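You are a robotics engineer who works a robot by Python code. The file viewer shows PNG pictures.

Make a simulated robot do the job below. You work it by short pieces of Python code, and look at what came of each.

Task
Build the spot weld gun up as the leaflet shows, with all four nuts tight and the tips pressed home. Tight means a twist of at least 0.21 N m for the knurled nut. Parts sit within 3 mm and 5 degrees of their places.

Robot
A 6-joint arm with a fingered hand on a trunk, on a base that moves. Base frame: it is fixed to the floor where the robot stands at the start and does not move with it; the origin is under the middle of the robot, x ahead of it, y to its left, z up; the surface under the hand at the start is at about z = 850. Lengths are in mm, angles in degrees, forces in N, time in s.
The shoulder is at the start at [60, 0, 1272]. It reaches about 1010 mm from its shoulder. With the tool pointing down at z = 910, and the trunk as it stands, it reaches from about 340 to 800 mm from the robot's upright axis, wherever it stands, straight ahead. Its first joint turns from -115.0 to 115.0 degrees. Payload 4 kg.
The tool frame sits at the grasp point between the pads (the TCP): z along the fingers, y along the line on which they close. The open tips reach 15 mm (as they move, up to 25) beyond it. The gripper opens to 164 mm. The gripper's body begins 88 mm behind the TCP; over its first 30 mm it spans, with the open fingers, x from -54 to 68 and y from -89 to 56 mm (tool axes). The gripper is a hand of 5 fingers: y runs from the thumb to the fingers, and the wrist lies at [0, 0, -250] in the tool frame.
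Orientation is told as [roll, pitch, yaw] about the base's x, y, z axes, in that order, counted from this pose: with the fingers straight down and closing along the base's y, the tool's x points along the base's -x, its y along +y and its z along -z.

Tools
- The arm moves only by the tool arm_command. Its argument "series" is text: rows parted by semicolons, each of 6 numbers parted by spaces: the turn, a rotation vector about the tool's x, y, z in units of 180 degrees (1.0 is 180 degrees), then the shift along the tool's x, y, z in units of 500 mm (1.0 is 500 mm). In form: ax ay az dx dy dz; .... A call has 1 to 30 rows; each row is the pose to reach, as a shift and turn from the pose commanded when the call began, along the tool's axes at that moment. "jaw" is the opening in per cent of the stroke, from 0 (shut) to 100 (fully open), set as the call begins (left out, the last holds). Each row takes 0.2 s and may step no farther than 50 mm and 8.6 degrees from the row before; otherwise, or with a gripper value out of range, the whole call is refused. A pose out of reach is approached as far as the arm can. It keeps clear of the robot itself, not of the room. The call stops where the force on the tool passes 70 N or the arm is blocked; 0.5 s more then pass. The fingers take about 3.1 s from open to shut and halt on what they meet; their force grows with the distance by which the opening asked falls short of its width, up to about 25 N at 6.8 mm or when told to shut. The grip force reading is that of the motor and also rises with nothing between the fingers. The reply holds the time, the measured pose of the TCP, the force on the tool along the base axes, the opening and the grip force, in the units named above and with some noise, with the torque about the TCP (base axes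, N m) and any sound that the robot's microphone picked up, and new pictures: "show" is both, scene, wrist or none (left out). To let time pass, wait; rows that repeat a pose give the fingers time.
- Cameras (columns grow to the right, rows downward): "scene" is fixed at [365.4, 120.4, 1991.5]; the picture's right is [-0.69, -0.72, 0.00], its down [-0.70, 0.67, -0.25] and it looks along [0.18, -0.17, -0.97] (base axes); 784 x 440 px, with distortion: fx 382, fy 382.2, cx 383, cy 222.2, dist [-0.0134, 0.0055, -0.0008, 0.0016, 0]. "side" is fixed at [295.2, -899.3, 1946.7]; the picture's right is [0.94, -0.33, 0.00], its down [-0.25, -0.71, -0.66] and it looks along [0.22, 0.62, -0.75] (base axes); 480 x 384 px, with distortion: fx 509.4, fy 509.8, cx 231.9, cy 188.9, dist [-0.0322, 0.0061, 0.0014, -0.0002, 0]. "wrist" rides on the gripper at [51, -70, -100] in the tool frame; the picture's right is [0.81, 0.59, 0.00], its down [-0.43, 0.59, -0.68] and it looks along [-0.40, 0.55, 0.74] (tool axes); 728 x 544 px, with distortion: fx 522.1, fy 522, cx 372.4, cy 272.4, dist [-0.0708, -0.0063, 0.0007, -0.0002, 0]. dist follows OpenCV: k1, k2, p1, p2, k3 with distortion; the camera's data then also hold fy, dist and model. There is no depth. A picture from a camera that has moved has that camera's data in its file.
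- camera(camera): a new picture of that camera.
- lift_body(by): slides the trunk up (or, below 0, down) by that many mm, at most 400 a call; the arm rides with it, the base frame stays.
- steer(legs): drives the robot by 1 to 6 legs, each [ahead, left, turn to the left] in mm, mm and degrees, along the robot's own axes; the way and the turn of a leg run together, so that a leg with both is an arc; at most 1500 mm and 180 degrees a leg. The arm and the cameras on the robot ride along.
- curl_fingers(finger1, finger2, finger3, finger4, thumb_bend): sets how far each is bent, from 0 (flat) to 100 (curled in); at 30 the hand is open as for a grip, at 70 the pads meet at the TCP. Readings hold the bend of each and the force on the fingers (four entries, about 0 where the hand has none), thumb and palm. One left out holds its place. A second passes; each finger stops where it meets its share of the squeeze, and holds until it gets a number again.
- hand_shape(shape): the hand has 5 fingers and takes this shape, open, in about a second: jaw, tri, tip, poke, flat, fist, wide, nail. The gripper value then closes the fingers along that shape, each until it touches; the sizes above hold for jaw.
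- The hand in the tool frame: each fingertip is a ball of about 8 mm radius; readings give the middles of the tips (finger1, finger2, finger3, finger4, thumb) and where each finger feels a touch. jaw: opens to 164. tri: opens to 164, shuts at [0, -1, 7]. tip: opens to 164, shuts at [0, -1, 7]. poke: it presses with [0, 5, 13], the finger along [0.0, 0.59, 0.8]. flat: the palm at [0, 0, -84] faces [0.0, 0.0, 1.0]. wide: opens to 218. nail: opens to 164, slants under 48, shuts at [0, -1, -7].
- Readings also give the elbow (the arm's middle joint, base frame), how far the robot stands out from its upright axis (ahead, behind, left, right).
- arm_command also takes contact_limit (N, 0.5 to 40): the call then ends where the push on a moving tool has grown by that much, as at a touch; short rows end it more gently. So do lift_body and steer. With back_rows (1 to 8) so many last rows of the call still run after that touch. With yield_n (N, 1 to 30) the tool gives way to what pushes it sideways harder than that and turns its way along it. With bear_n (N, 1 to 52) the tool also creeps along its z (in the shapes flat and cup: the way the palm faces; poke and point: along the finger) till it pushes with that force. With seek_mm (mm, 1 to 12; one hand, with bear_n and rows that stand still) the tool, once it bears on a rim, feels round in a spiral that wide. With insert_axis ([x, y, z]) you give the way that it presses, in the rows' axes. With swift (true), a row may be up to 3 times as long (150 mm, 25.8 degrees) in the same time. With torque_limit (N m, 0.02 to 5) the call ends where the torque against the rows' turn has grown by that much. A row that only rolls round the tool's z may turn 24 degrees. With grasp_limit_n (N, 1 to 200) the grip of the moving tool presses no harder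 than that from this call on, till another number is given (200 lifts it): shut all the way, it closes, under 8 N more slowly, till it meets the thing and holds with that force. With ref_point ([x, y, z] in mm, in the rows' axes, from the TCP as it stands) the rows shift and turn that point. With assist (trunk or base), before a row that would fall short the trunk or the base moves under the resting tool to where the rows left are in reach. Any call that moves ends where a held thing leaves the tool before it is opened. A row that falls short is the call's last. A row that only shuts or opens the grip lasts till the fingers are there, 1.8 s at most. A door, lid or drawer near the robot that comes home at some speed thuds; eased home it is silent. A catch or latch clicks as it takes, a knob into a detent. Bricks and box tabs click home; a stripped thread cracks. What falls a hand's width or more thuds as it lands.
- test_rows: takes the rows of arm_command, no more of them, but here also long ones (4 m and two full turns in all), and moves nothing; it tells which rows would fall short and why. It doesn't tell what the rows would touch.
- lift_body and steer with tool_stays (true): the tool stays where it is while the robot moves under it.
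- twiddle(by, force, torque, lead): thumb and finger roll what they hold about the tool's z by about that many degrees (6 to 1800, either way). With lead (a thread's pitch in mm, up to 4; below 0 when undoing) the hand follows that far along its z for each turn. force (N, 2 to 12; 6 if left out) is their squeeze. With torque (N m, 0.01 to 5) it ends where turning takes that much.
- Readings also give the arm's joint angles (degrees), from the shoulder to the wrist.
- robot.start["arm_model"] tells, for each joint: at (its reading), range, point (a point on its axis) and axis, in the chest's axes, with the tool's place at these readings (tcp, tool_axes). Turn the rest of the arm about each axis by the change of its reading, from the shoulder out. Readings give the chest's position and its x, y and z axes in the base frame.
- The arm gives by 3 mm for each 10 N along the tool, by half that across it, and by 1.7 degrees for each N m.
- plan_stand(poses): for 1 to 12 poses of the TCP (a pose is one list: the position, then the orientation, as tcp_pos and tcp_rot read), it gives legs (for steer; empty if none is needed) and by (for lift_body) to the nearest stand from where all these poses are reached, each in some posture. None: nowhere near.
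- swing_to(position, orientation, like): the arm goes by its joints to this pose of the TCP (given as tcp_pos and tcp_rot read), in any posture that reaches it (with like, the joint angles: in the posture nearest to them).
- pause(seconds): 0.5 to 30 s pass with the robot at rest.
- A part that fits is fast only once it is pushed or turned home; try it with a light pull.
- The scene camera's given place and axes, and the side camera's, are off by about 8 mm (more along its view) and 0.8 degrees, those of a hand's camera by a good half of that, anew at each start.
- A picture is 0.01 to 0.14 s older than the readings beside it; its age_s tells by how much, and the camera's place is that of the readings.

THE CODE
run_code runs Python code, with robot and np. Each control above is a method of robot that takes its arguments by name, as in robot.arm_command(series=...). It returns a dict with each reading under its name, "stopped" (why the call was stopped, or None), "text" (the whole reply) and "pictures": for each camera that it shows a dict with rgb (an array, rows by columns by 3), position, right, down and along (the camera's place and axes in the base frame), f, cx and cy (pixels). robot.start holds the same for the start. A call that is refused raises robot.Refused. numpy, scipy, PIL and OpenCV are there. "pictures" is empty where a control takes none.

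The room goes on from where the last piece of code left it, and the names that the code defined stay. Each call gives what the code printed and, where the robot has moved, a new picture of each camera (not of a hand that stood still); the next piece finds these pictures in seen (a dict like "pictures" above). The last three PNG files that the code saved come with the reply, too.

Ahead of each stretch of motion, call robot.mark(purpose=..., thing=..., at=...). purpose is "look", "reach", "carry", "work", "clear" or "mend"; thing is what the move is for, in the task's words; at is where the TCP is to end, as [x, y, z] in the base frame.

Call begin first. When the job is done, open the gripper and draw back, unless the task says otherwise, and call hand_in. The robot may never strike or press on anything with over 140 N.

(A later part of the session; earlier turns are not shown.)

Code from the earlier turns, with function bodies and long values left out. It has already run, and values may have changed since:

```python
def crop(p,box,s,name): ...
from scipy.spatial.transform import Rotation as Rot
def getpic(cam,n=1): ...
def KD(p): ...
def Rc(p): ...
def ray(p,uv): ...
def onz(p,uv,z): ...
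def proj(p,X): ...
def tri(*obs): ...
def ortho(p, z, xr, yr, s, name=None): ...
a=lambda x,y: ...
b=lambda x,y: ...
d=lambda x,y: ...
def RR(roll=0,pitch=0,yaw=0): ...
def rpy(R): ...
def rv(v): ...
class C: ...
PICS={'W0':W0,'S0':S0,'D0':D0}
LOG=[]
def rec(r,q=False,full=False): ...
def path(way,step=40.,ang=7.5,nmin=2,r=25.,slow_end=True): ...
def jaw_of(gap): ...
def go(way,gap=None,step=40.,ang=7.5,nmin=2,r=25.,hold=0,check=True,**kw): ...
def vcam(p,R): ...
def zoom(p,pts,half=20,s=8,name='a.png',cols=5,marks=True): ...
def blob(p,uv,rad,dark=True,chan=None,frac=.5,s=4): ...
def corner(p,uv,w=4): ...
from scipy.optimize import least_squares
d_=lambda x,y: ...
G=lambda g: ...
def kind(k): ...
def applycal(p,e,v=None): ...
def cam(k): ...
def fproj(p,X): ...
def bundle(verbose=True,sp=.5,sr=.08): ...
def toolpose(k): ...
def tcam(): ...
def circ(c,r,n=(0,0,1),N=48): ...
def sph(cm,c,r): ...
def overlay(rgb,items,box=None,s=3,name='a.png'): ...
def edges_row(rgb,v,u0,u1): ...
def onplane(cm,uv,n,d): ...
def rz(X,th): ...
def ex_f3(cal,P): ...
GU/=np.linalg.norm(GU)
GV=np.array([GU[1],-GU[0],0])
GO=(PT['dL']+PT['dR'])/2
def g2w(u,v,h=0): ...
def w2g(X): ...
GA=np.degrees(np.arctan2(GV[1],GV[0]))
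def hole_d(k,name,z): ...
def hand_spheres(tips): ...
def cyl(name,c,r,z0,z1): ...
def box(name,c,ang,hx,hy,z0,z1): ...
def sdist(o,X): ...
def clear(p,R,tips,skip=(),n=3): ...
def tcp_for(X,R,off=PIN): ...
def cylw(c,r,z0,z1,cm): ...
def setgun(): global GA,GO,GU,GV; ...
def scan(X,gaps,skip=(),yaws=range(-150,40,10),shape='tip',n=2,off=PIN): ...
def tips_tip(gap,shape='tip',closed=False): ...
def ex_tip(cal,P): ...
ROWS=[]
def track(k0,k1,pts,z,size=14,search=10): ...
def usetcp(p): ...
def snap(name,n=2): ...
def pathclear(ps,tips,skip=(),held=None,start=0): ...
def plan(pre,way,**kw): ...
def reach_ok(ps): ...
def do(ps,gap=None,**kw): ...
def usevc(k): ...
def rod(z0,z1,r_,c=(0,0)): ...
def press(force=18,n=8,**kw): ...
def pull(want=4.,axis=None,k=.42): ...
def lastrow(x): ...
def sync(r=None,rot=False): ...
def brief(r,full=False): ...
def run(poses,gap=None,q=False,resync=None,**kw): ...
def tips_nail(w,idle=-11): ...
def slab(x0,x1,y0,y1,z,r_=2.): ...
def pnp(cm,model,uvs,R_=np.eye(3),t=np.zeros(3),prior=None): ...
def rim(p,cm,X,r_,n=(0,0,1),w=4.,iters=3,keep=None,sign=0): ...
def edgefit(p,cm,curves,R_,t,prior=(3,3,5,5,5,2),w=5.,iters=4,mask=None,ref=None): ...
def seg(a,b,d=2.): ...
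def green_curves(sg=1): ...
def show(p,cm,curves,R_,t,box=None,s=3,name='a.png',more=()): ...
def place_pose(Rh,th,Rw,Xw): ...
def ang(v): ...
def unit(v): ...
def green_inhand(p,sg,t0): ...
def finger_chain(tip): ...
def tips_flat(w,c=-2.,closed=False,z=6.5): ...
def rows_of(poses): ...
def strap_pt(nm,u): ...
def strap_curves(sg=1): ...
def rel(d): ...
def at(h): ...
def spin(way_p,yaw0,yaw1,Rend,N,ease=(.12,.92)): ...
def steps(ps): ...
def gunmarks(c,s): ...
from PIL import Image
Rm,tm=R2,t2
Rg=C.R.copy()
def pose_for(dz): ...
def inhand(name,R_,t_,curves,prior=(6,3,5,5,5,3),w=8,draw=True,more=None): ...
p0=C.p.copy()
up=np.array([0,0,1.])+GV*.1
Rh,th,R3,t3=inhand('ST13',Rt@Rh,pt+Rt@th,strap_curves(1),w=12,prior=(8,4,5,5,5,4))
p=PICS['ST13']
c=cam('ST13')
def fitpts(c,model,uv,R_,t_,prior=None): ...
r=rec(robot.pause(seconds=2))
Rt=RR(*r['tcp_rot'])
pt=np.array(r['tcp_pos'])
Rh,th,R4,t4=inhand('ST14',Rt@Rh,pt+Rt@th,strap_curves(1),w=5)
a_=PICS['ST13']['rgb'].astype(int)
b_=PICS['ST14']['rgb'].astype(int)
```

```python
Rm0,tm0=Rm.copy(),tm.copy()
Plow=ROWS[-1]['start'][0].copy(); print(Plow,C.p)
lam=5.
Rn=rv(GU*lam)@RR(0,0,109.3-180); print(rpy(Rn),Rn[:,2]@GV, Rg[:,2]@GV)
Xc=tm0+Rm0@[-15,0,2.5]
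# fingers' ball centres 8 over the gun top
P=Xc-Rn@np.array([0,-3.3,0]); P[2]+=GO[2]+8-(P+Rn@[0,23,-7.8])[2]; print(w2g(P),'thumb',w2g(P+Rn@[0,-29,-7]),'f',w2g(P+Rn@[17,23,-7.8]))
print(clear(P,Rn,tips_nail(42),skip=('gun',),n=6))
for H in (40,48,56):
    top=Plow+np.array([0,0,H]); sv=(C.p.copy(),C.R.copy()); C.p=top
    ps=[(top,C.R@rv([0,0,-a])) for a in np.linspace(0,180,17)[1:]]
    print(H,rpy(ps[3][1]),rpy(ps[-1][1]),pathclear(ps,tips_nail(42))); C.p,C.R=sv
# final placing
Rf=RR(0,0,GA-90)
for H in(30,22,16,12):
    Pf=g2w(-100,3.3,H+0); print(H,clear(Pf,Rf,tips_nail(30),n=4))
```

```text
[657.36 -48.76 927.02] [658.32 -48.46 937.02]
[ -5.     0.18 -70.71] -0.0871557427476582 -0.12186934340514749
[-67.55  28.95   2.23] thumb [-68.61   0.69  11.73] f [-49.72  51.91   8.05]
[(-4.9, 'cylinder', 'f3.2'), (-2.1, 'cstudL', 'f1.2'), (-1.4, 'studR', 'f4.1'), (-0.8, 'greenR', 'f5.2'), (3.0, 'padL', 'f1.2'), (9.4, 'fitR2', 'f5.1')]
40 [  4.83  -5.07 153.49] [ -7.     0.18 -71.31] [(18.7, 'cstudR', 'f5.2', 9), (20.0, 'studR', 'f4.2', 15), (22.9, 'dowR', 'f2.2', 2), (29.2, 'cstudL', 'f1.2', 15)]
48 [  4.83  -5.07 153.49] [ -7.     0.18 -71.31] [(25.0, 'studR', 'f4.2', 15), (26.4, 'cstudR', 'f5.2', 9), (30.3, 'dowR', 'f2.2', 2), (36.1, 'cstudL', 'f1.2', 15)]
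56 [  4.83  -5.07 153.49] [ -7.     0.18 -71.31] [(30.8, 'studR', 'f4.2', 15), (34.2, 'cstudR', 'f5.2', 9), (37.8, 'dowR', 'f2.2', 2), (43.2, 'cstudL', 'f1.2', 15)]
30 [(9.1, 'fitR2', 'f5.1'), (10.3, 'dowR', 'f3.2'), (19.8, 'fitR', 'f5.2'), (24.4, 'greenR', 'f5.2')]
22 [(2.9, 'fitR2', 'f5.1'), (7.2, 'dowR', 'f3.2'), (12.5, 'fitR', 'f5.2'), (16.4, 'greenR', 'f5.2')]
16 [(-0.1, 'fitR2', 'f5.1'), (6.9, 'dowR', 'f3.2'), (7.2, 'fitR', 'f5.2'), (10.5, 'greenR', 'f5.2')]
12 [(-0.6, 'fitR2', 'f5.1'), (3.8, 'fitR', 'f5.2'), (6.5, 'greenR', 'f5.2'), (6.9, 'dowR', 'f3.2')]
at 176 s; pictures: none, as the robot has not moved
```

```python
robot.mark(purpose='mend',thing='copper strap (right): set back, regrip from the other side',at=P.round(1).tolist())
pl=Plow+np.array([0,0,2.2])+GU*2
r=run([((C.p+pl)/2,C.R),(pl,C.R)],resync=False); print(r.get('touch'))
top=pl+np.array([0,0,34.])+GV*4
R0_=C.R.copy()
ps=[(pl,R0_),(pl+[0,0,3],R0_),(pl+[0,0,16],R0_),(top,R0_)]+[(top,R0_@rv([0,0,-a])) for a in (14,37,60.5,84,107.5,131,154.5,172,180.6)]
lam=5.5; Rn=rv(GU*lam)@RR(0,0,109.3-180)
Xc=tm0+Rm0@[-15,0,2.5]+GU*2
P=Xc-Rn@np.array([0,-3.3,0]); P[2]+=GO[2]+8-(P+Rn@[0,23,-7.8])[2]
hov=P-Rn[:,2]*16
ps+=[((top+hov)/2,Rn),(hov,Rn)]
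print(steps(ps),pathclear(ps,tips_nail(41),skip=('gun','cylinder'),start=2)); reach_ok(ps)
r=run(ps,gap=41.5)
print(r['fingertips'])
p=snap('ST15',2); c=cam('ST15'); R2,t2=edgefit(p,c,strap_curves(1),Rm0,tm0+GU*2,w=10)
Rt=RR(*r['tcp_rot']); pt=np.array(r['tcp_pos'])
print('b',w2g(t2),'a',w2g(t2+R2@[-87,0,0]))
print('strap in tool',[ (Rt.T@(t2+R2@q-pt)).round(1) for q in ([-15,15,0],[-15,-15,0],[-15,15,5],[-15,-15,5])])
show(p,c,strap_curves(1),R2,t2,None,2,'a.png',gunmarks(c,-1))
```

```text
t=176.4 pos [657.9, -48.6, 928.7] rot [6.9, -0.3, 108.7] F [-0.1, -1.0, 4.1] T [0.02, -0.04, -0.04] gap 94.7 gf 5.4 ff [0.0, 2.3, 2.8, 0.0, 5.4, 0.1]
    touch : [None, [13.3, 11.3, -5.3], [-12.6, 11.5, -6.2], None, [-0.6, -17.6, -2.2]]
    miss [ 1.1 -1.8 -0.5] [ 0.1 -0.1  0. ]
[None, [13.3, 11.3, -5.3], [-12.6, 11.5, -6.2], None, [-0.6, -17.6, -2.2]]
(np.float64(18.4), np.float64(23.5)) [(0.9, 'cstudR', 'f3.2', 2), (6.1, 'studR', 'f4.1', 14), (8.6, 'cstudL', 'f1.2', 14), (9.1, 'padR', 'f3.2', 2)]
t=180.9 pos [666.0, -48.3, 940.7] rot [-5.5, 0.4, -70.8] F [0.2, -0.7, 0.2] T [-0.02, -0.02, 0.0] gap 41.0 gf 0.1 ff [0.1, 0.1, 0.0, 0.0, 0.0, 0.0]
    miss [-0.5 -0.  -1.1] [ 0.2  0.1 -0.1]
[[111.3, -35.6, -9.5], [17.3, 23.3, -7.0], [-17.0, 23.8, -7.7], [-112.0, -36.7, -10.3], [-0.4, -28.9, -6.7]]
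edgefit n 262 rot [-0.85  1.84 -0.11] t [666.96 -64.83 932.67] med 0.31 sd [0.15 0.21 0.08 0.07 0.08 0.12]
b [-81.49  25.99   9.19] a [ 5.46 23.11  9.44]
strap in tool [array([ -0.9, -18.5,   6. ]), array([-1. , 11.1, 10.8]), array([ -1. , -19.3,  10.9]), array([-1. , 10.3, 15.7])]
at 181 s; pictures: scene, wrist, side, a.png
```

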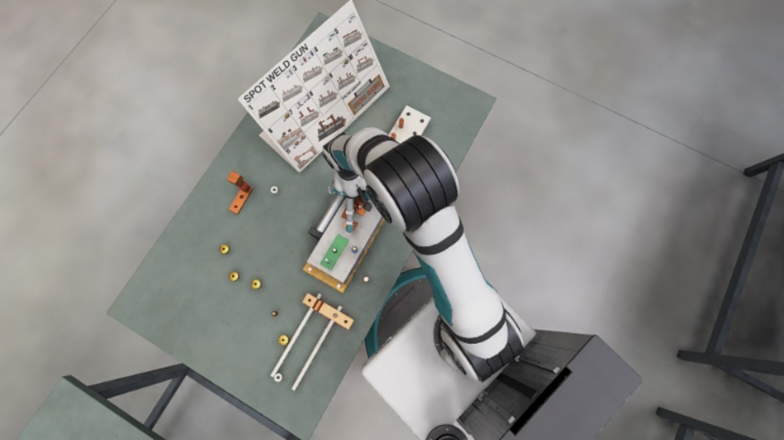

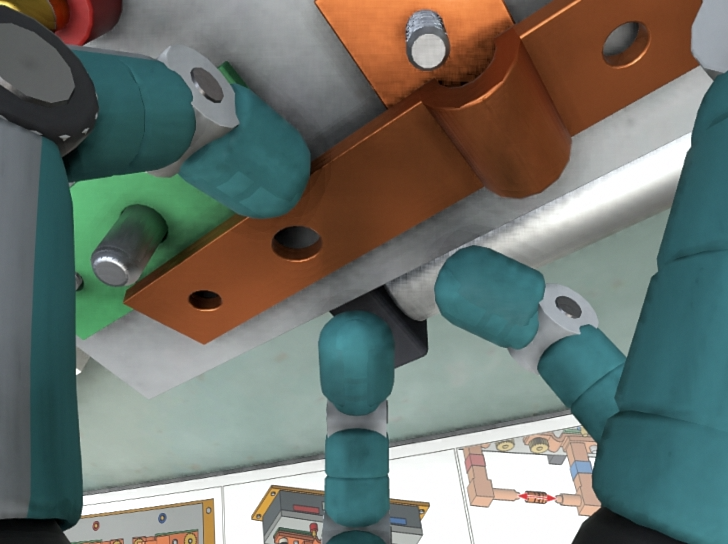

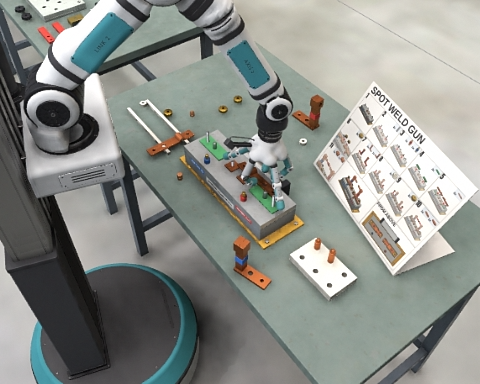

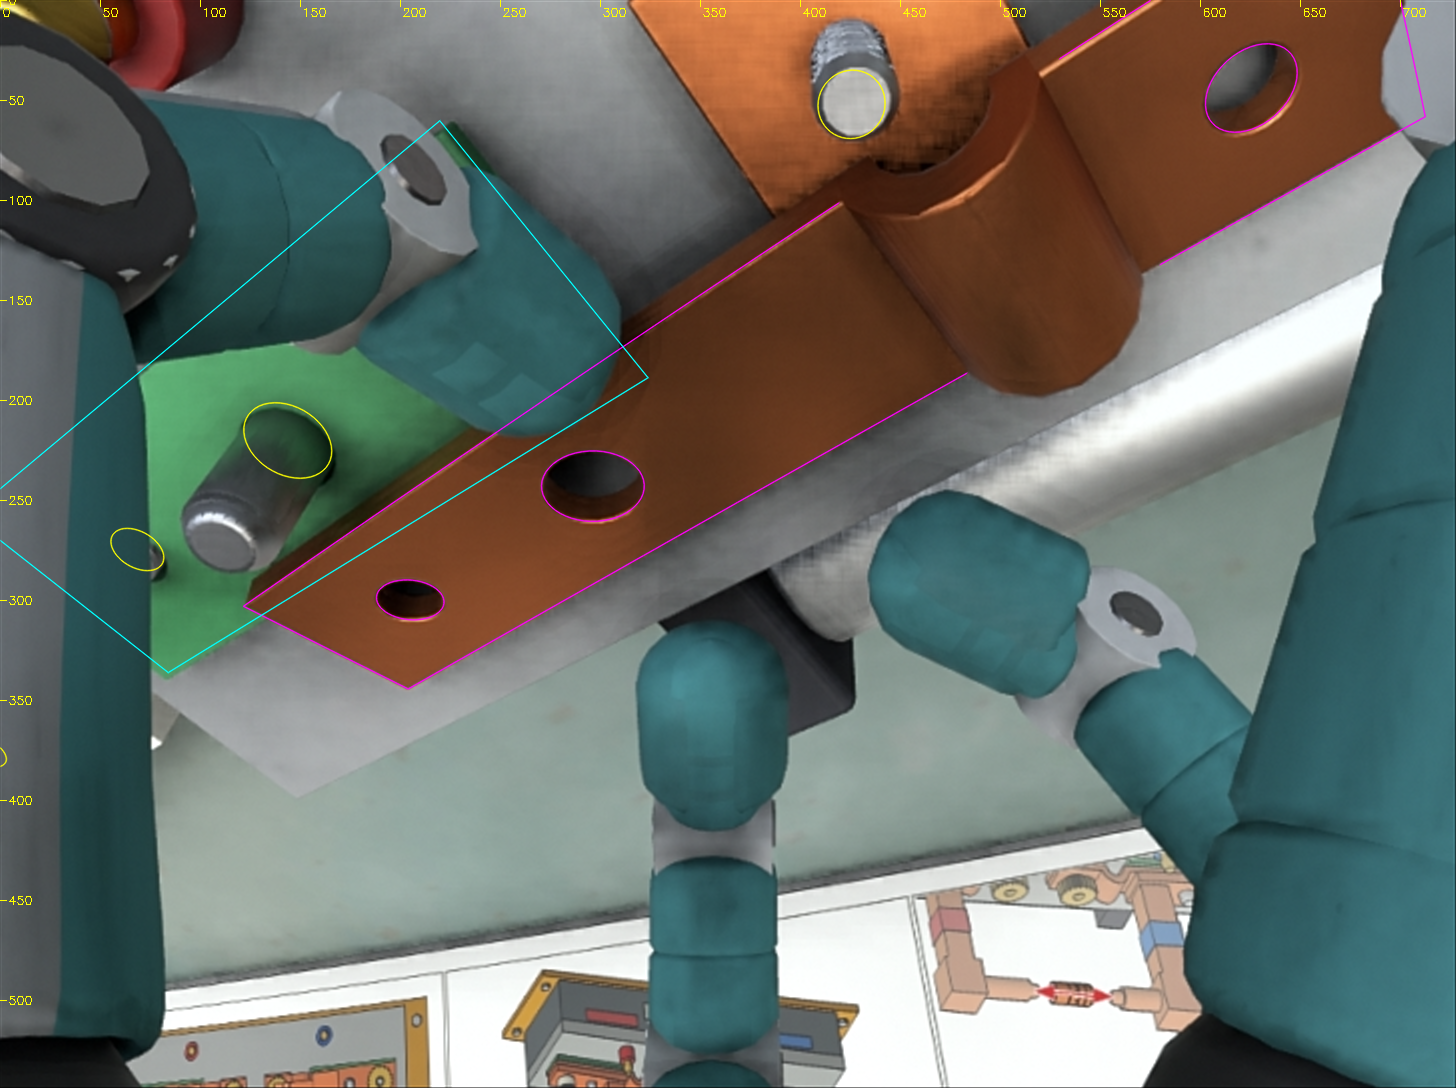

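```python
Rm,tm=R2,t2
p0=C.p.copy(); ax=C.R[:,2]; sh=C.R@np.array([0,-1.2,0])
ps=[(p0+sh+ax*d,C.R) for d in(4.5,9,12,14,15.2,16.2,17)]
r=run(ps,contact_limit=3.5,resync=False)
print(r['stopped'],r.get('touch'),r['fingertips'],w2g(r['tcp_pos']))
Rt=RR(*r['tcp_rot']); pt=np.array(r['tcp_pos'])
Rh,th,R3,t3=inhand('ST16',Rm,tm,strap_curves(1),w=10,prior=(3,3,3,5,5,4))
print('strap in tool',[(th+Rh@q).round(1) for q in ([-15,15,0],[-15,-15,0],[-15,15,5],[-15,-15,5])])
```

```text
t=182.6 pos [665.6, -50.0, 927.8] rot [-5.7, 0.1, -70.5] F [1.1, -1.5, 1.9] T [-0.04, 0.01, 0.12] gap 41.5 gf 0.0 ff [0.2, 0.1, 0.0, 1.8, 0.0, 0.0]
   STOPPED: stopped in row 6: the force on the tool changed by as much as was asked; the commanded pose now lies on the row's line, as far along as the tool got
    touch : [None, None, None, [-84.9, -33.4, -36.6], None]
    miss [ 2.  -0.8  3.3] [-0.2  0.2  0.2]
stopped in row 6: the force on the tool changed by as much as was asked; the commanded pose now lies on the row's line, as far along as the tool got [None, None, None, [-84.9, -33.4, -36.6], None] [[111.3, -35.6, -9.5], [17.3, 23.3, -7.0], [-17.0, 23.8, -7.7], [-111.9, -35.7, -11.2], [0.1, -29.5, -6.3]] [-66.93  29.07   4.32]
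edgefit n 270 rot [ 0.08 -0.17  0.14] t [667.68 -65.33 932.86] med 0.22 sd [0.14 0.18 0.08 0.06 0.08 0.09]
strap in tool [array([ -0.1, -18.4,  -7.1]), array([-0.2, 11.2, -2.5]), array([ -0.1, -19.2,  -2.2]), array([-0.2, 10.5,  2.5])]
at 183 s; pictures: scene, wrist, side, a.png
```

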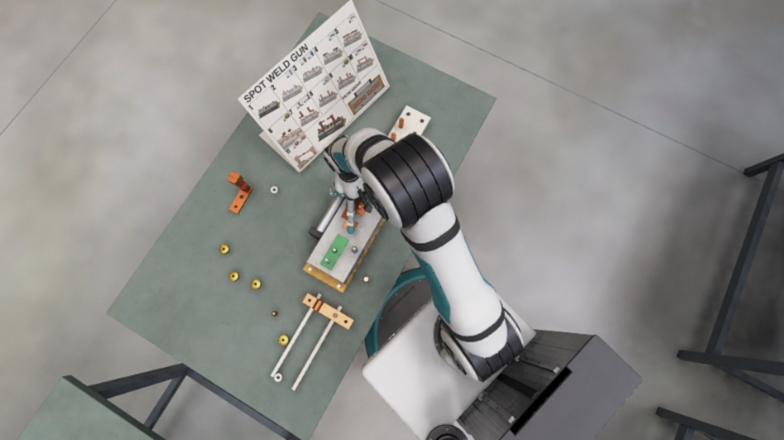

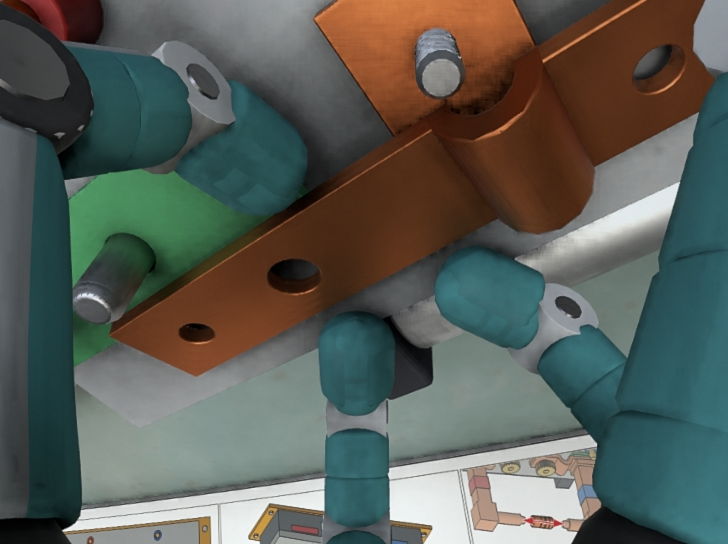

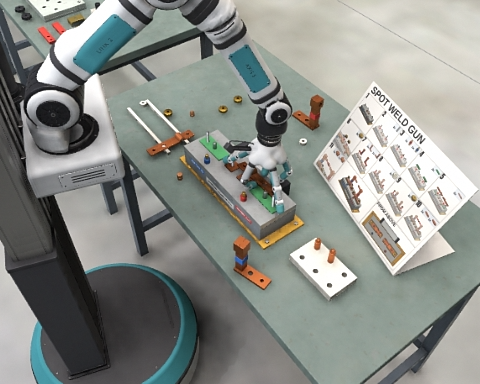

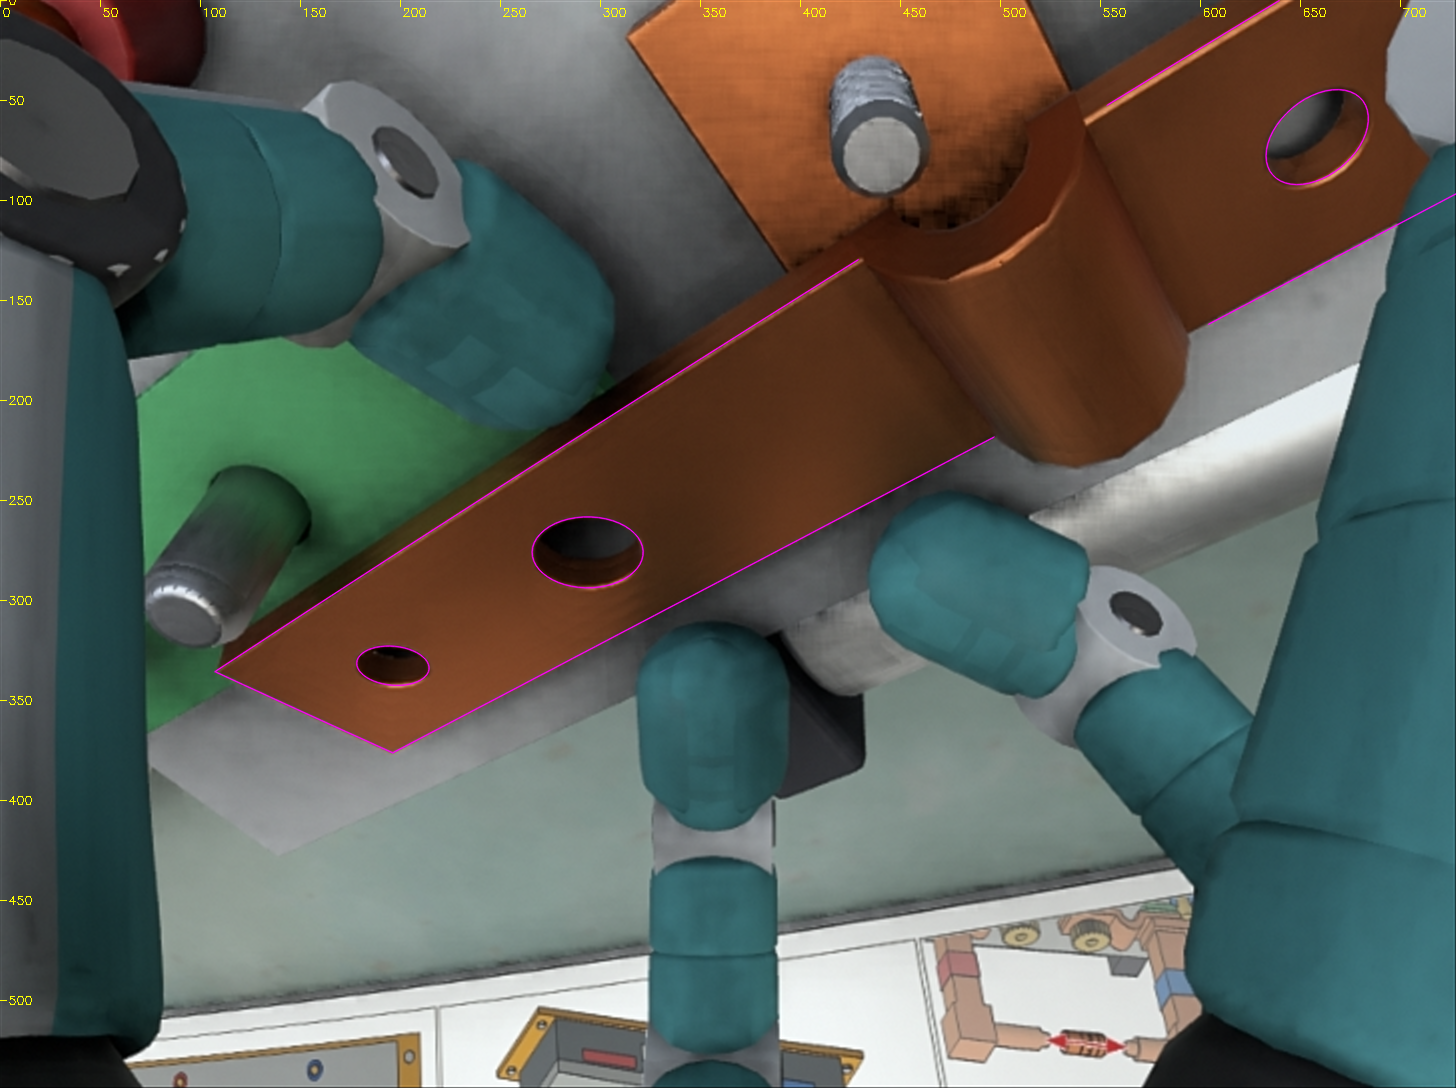

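```python
p0=C.p.copy(); ax=C.R[:,2]; d=C.R@np.array([-1.3,-.8,0])
r=run([(p0+d+ax*1.6,C.R),(p0+d+ax*3.3,C.R),(p0+d+ax*3.3,C.R)],resync=False)
print(r.get('touch'),r['fingertips'],w2g(r['tcp_pos']))
Rh,th,R3,t3=inhand('ST17',R3,t3,strap_curves(1),w=8,prior=(3,3,3,5,5,4),draw=False)
print('strap in tool',[(th+Rh@q).round(1) for q in ([-15,15,0],[-15,-15,0],[-15,15,5],[-15,-15,5])])
```

```text
t=183.7 pos [665.0, -52.6, 926.9] rot [-5.8, 0.1, -70.3] F [2.6, 0.3, 6.6] T [0.07, 0.14, 0.27] gap 41.7 gf 0.2 ff [2.0, 1.6, 0.7, 2.9, 1.2, 0.1]
    touch : [[99.6, -28.4, -16.7], [16.7, 23.8, 0.1], [-16.5, 24.0, 0.1], [-81.5, -31.5, -36.6], [-2.8, -23.4, -0.4]]
    miss [ 1.7 -2.   2.2] [-0.2  0.3  0.4]
[[99.6, -28.4, -16.7], [16.7, 23.8, 0.1], [-16.5, 24.0, 0.1], [-81.5, -31.5, -36.6], [-2.8, -23.4, -0.4]] [[111.8, -37.0, -9.6], [17.5, 23.1, -7.7], [-17.1, 22.7, -7.6], [-112.0, -35.4, -9.7], [0.2, -29.1, -8.1]] [-69.23  27.73   3.42]
edgefit n 269 rot [-0.15 -0.23 -0.15] t [667.05 -66.63 932.64] med 0.26 sd [0.13 0.17 0.07 0.06 0.06 0.08]
strap in tool [array([  1.3, -18. ,  -7.7]), array([ 0.9, 11.6, -3.2]), array([  1.3, -18.8,  -2.7]), array([ 0.9, 10.9,  1.8])]
at 184 s; pictures: scene, wrist, side
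```

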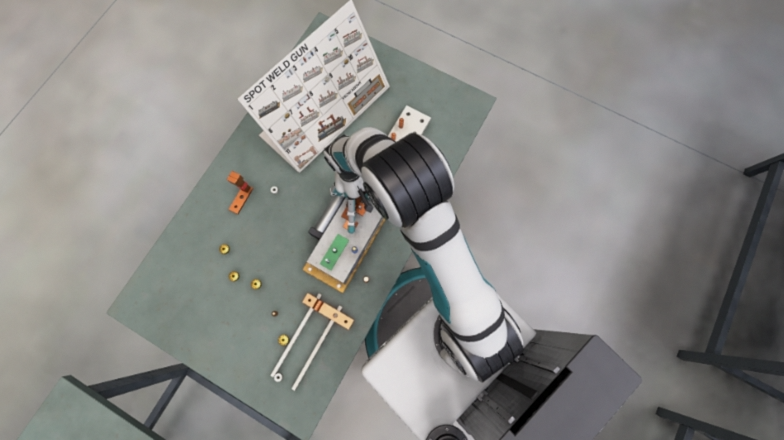

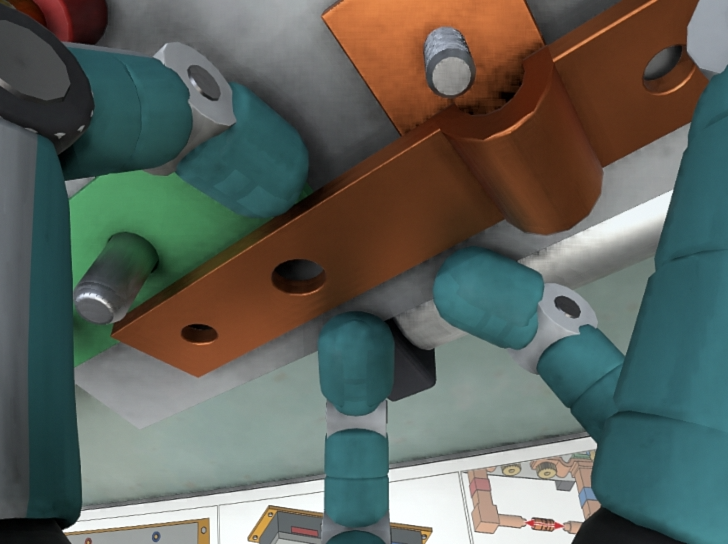

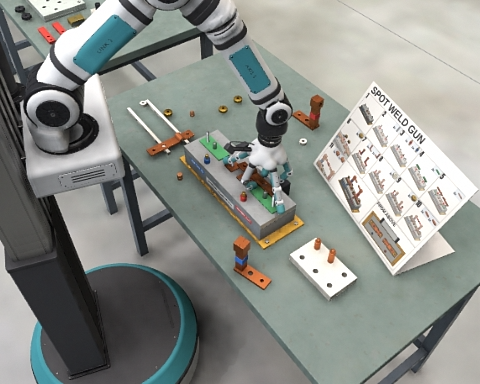

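```python
ax=C.R[:,2]
r=run([(C.p+ax*.6,C.R)]*3,gap=0,grasp_limit_n=10,resync=False)
print(r['fingertips'],r['bend'])
Rh,th,R3,t3=inhand('ST18',R3,t3,strap_curves(1),w=8,prior=(4,3,3,5,5,4))
print('strap in tool',[(th+Rh@q).round(1) for q in ([-15,15,0],[-15,-15,0],[-15,15,5],[-15,-15,5])],Rot.from_matrix(rv([0,0,180])@Rh).as_rotvec(degrees=True))
```

```text
t=185.2 pos [665.2, -51.2, 926.2] rot [-5.9, 0.4, -70.4] F [0.5, -0.4, 6.4] T [0.13, 0.29, 0.21] gap 31.8 gf 10.0 ff [5.1, 4.9, 3.5, 4.6, 7.5, 0.0]
    mean force : [1.49, 0.64, 6.85]
    touch : [[99.2, -27.3, -16.0], [13.2, 12.0, -0.6], [-12.6, 11.2, -1.7], [-84.2, -31.6, -39.0], [0.2, -17.5, -8.1]]
    miss [ 2.  -0.5  2.1] [0.1 0.4 0.3]
[[109.2, -36.0, -8.0], [11.9, 18.0, -7.6], [-11.6, 18.7, -8.3], [-111.1, -34.8, -8.7], [0.2, -23.6, -8.4]] [5.0, 69.0, 70.0, 6.0, 56.0]
edgefit n 248 rot [ 0.08  0.59 -0.86] t [666.97 -66.09 932.94] med 0.27 sd [0.13 0.19 0.07 0.07 0.07 0.1 ]
strap in tool [array([  0.8, -18.5,  -8.8]), array([ 0.1, 11.2, -4.1]), array([  0.8, -19.3,  -3.9]), array([ 0.1, 10.4,  0.8])] [-9.04 -0.09  1.38]
at 185 s; pictures: scene, wrist, side, a.png
```

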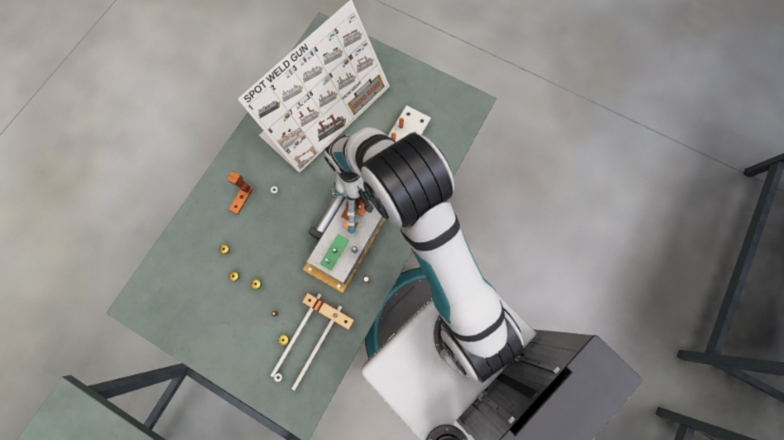

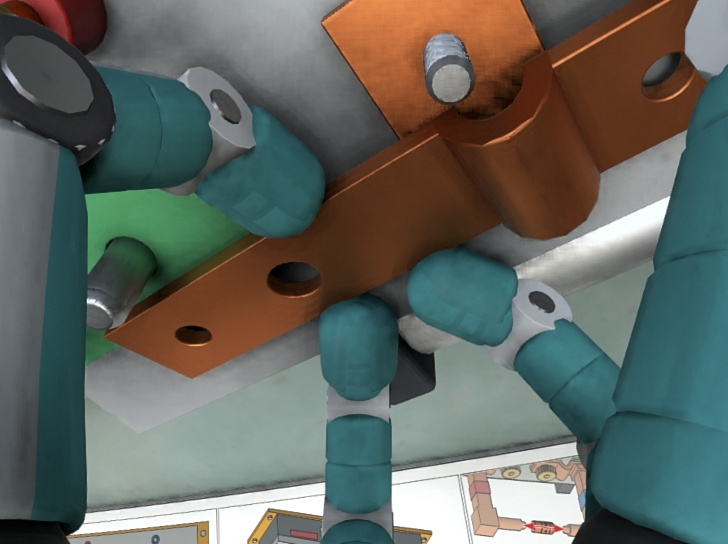

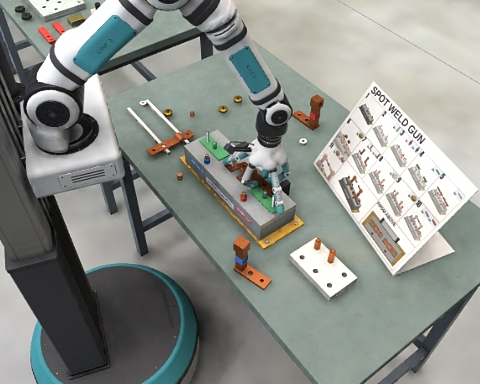

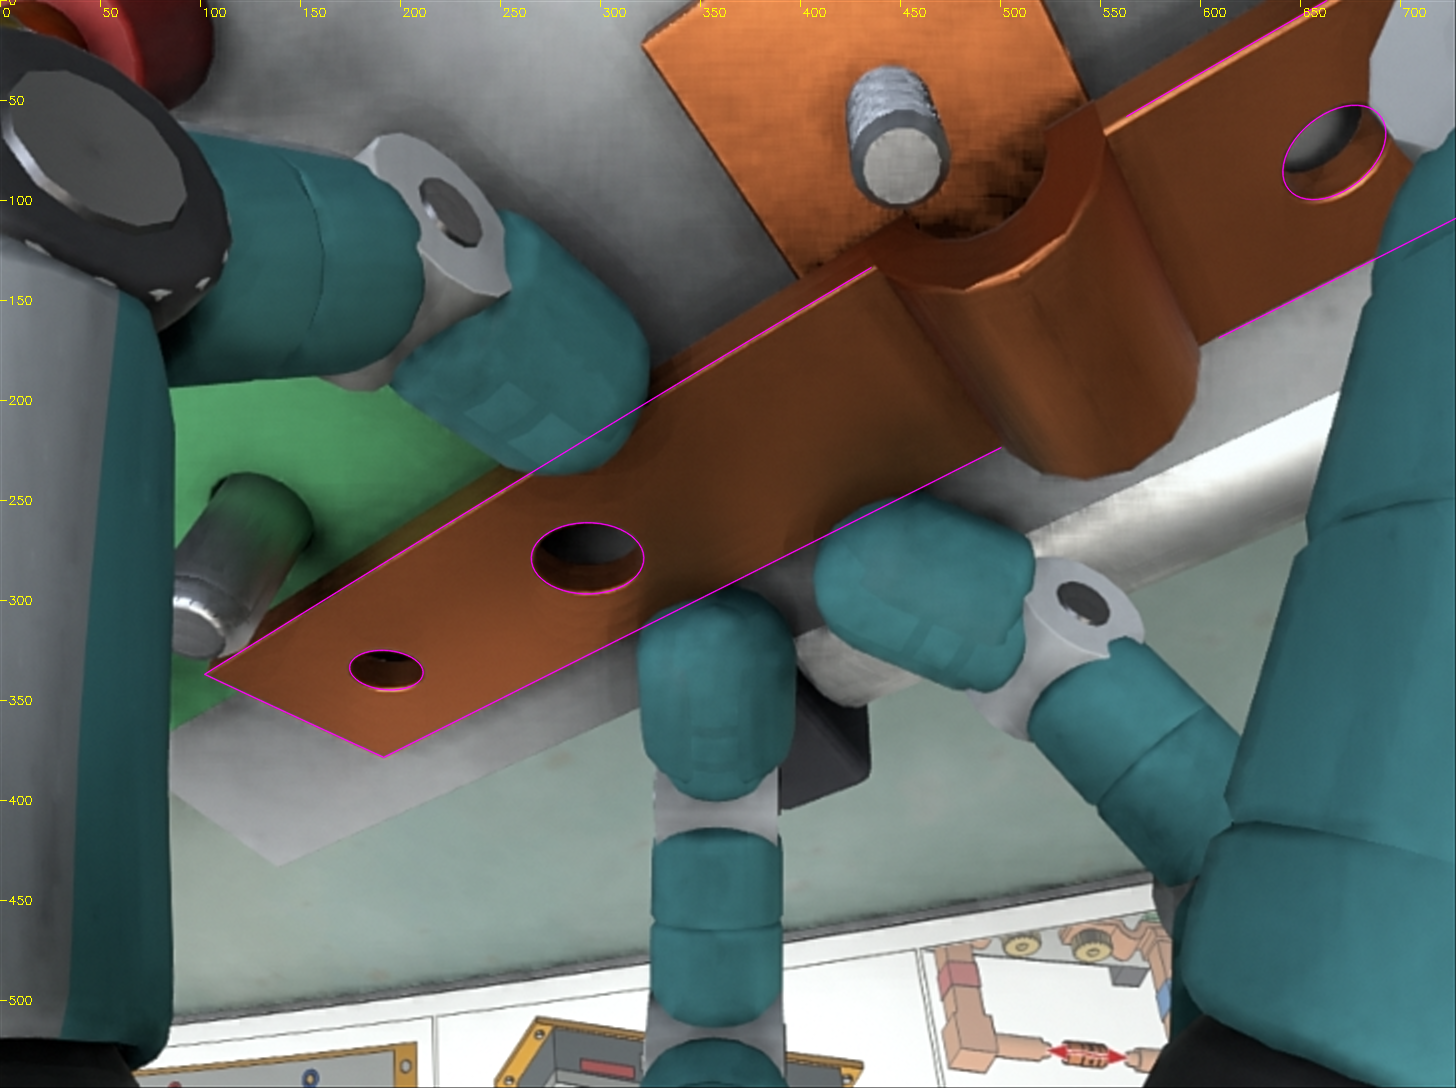

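```python
r=rec(robot.curl_fingers(finger1=0,finger4=0)); print(r['fingertips'])
Rw=RR(0,0,GA-270)
Pt,Rt_=place_pose(Rh,th,Rw,g2w(-115,0,56)); print(w2g(Pt),rpy(Rt_))
robot.mark(purpose='carry',thing='copper strap (right)',at=place_pose(Rh,th,Rw,g2w(-115,0,12))[0].round(1).tolist())
p0=C.p.copy(); R0_=C.R.copy()
def mixR(Ra,Rb,t): return Ra@Rot.from_rotvec(Rot.from_matrix(Ra.T@Rb).as_rotvec()*t).as_matrix()
dz=Pt[2]-p0[2]; dxy=(Pt-p0)*[1,1,0]
ps=[(p0+[0,0,dz*a]+dxy*b,mixR(R0_,Rt_,c_)) for a,b,c_ in((.08,0,0),(.25,0,.08),(.48,.02,.3),(.72,.1,.55),(.92,.33,.8),(1,.65,.95),(1,.9,1),(1,1,1))]
held=np.array([np.r_[th+Rh@[x,y,2.5],2.5] for x in np.linspace(-100,50.5,25) for y in(-12.5,0,12.5)])
print(steps(ps),pathclear(ps,tips_nail(30),skip=('gun','cylinder','greenR','padR','padL'),held=held,start=1))
r=run(ps,resync=False)
print(r['fingertips'])
Rt=RR(*r['tcp_rot']); pt=np.array(r['tcp_pos'])
Rh,th,R3,t3=inhand('ST19',Rt@Rh,pt+Rt@th,strap_curves(1),w=12,prior=(6,5,3,5,5,4),more=lambda c:gunmarks(c,-1))
print('strap in tool',[(th+Rh@q).round(1) for q in ([-15,15,0],[-15,-15,0],[-27,-15,0],[-3,-15,0])],Rot.from_matrix(rv([0,0,180])@Rh).as_rotvec(degrees=True))
print('holes',[w2g(t3+R3@[x,0,5]).round(1) for x in(-87,0,35)])
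```

```text
t=186.1 pos [665.1, -51.4, 926.1] rot [-5.8, 0.3, -70.4] F [0.0, 0.3, 7.3] T [0.02, 0.05, 0.24] gap 95.2 gf 11.0 ff [1.9, 5.0, 4.1, 1.7, 9.7, 0.0]
    mean force : [0.7, 0.09, 6.54]
    touch : [[98.6, -28.1, -16.0], [12.5, 13.0, -0.8], [-12.6, 10.4, -2.5], [-83.6, -33.6, -38.9], [-1.0, -18.1, -7.2]]
[[109.2, -36.0, -8.0], [11.9, 18.0, -7.6], [-11.6, 18.7, -8.3], [-112.9, -37.2, -11.9], [0.2, -23.6, -8.4]]
[-100.33    4.63   50.19] [  9.04  -0.2  -71.43]
(np.float64(13.5), np.float64(3.6)) [(-0.2, 'studR', 'f4.1', 1), (2.3, 'dowR', 'held', 2), (2.6, 'cstudL', 'f1.2', 1), (3.6, 'cstudR', 'held', 2)]
t=188.2 pos [653.3, -90.1, 973.0] rot [9.1, -0.1, -71.5] F [-0.1, -0.1, -2.0] T [0.04, -0.02, -0.04] gap 94.6 gf 3.6 ff [0.1, 0.0, 3.5, 0.1, 3.3, 0.1]
    touch : [None, None, [-12.4, 10.6, -0.2], None, [-1.4, -16.1, -6.6]]
    miss [ 1.2 -1.  -0.7] [ 0.1 -0.  -0.1]
[[108.6, -35.7, -7.1], [11.1, 15.0, -9.6], [-12.6, 17.8, -8.0], [-113.0, -37.6, -10.8], [0.2, -21.3, -8.8]]
edgefit n 100 rot [-2.85 10.93  0.46] t [ 656.32 -106.23  974.75] med 0.96 sd [0.32 0.42 0.38 0.18 0.18 0.19]
strap in tool [array([ -1. , -15.7,  -7.4]), array([-1.5, 12.4,  3. ]), array([10.5, 12.6,  2.9]), array([-13.5,  12.2,   3.1])] [-20.31  -0.75   0.97]
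holes [array([-30.9,   2.1,  47.3]), array([-117.9,    2.6,   46.4]), array([-152.8,    2.8,   46. ])]
at 188 s; pictures: scene, wrist, side, a.png
```

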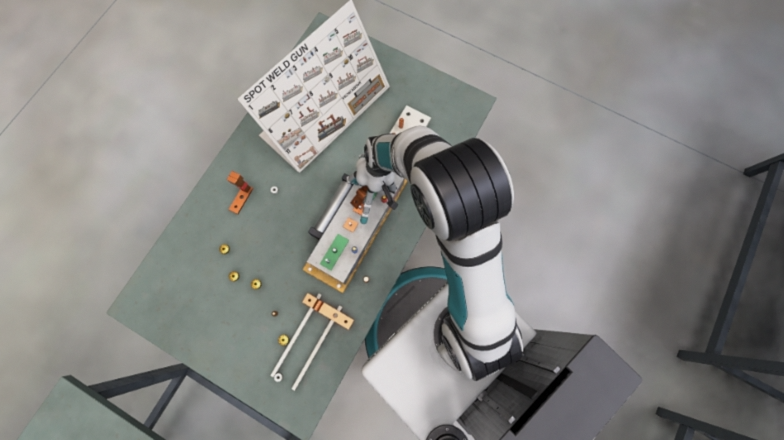

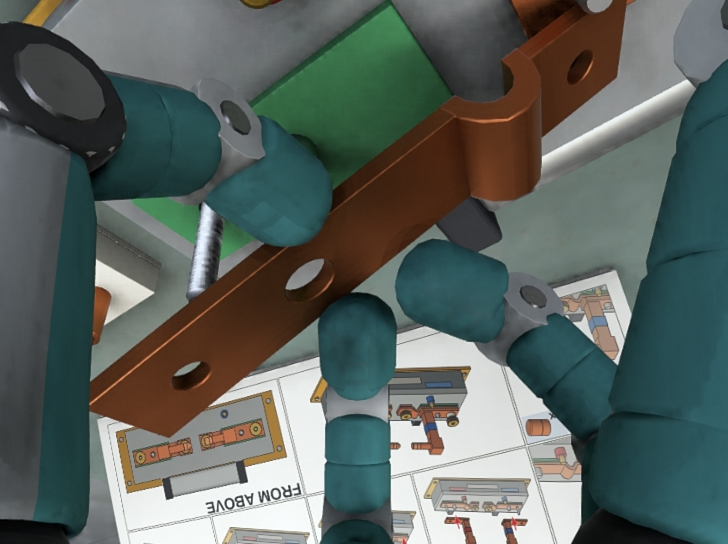

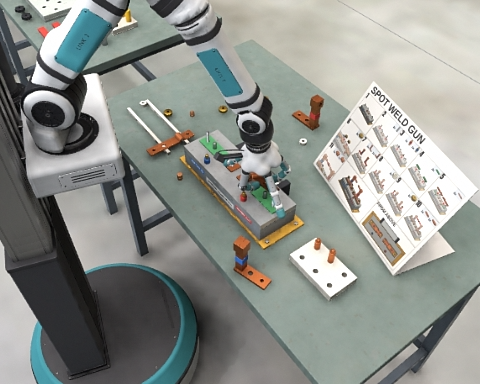

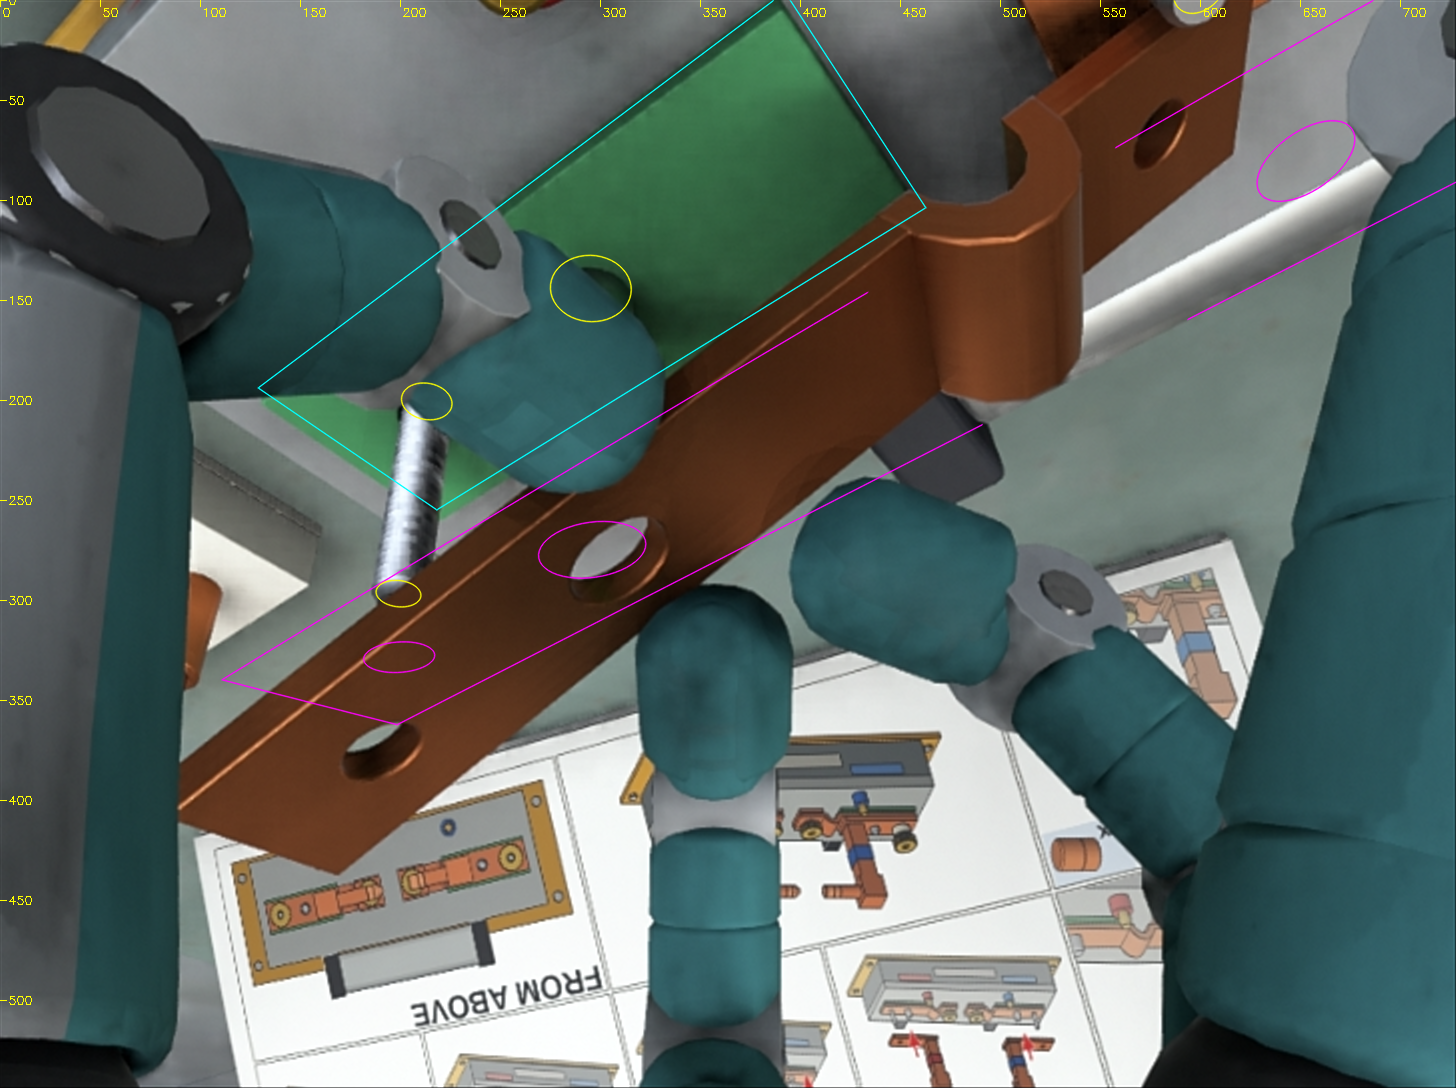

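```python
p=PICS['ST19']; c=cam('ST19')
R4,t4=fitpts(c,[(0,0,0),(35,0,0),(-87,0,0),(53,15,0),(53,-15,0),(-102.5,-15,0)],[(309,279.5),(191,375.5),(580,67),(90,404),(169,437),(616,77)],R3,t3,prior=[60]*6)
R4,t4=edgefit(p,c,strap_curves(1),R4,t4,w=4)
r=C.last; Rt=RR(*r['tcp_rot']); pt=np.array(r['tcp_pos']); Rh,th=Rt.T@R4,Rt.T@(t4-pt)
print(Rot.from_matrix(rv([0,0,180])@Rh).as_rotvec(degrees=True))
for x in (-102,-87,-47,-28,-15,0,35,53):
    print(x,'gun',[w2g(t4+R4@[x,y,z]).round(1) for y,z in((15,5),(-15,5))],'tool',[(th+Rh@[x,y,z]).round(1) for y,z in((15,0),(-15,0))])
show(p,c,strap_curves(1),R4,t4,None,2,'a.png',gunmarks(c,-1))
crop(seen['side'],(200,110,320,230),8,'b.png')
```

```text
res [ 0.8  0.8  1.9 -1.6 -1.1 -0.  -4.2  1.6  2.8 -1.6  0.3  0.7]
edgefit n 275 rot [-0.52  0.65 -0.89] t [ 653.59 -101.64  980.12] med 0.4 sd [0.12 0.17 0.16 0.12 0.12 0.08]
[-22.6   26.84  13.8 ]
-102 gun [array([-21.6,   6.1,   8.3]), array([-30.3,  34.4,   3.3])] tool [array([82. , -1.9, 36.8]), array([72.6, 25. , 46.2])]
-87 gun [array([-34.6,   3.3,  15.1]), array([-43.4,  31.5,  10.2])] tool [array([69. , -4. , 29.6]), array([59.6, 23. , 39. ])]
-47 gun [array([-69.4,  -4.3,  33.4]), array([-78.2,  24. ,  28.4])] tool [array([34.4, -9.3, 10.4]), array([25. , 17.6, 19.7])]
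-28 gun [array([-86. ,  -7.9,  42. ]), array([-94.7,  20.4,  37. ])] tool [array([ 17.9, -11.9,   1.2]), array([ 8.5, 15. , 10.6])]
-15 gun [array([-97.3, -10.3,  47.9]), array([-106. ,   17.9,   42.9])] tool [array([  6.6, -13.7,  -5. ]), array([-2.7, 13.3,  4.4])]
0 gun [array([-110.3,  -13.2,   54.8]), array([-119.1,   15.1,   49.8])] tool [array([ -6.4, -15.7, -12.2]), array([-15.7,  11.2,  -2.9])]
35 gun [array([-140.8,  -19.8,   70.7]), array([-149.5,    8.4,   65.7])] tool [array([-36.7, -20.4, -29.1]), array([-46.1,   6.5, -19.7])]
53 gun [array([-156.4,  -23.2,   78.9]), array([-165.2,    5. ,   73.9])] tool [array([-52.3, -22.8, -37.7]), array([-61.7,   4.1, -28.4])]
at 188 s; pictures: a.png, b.png
```

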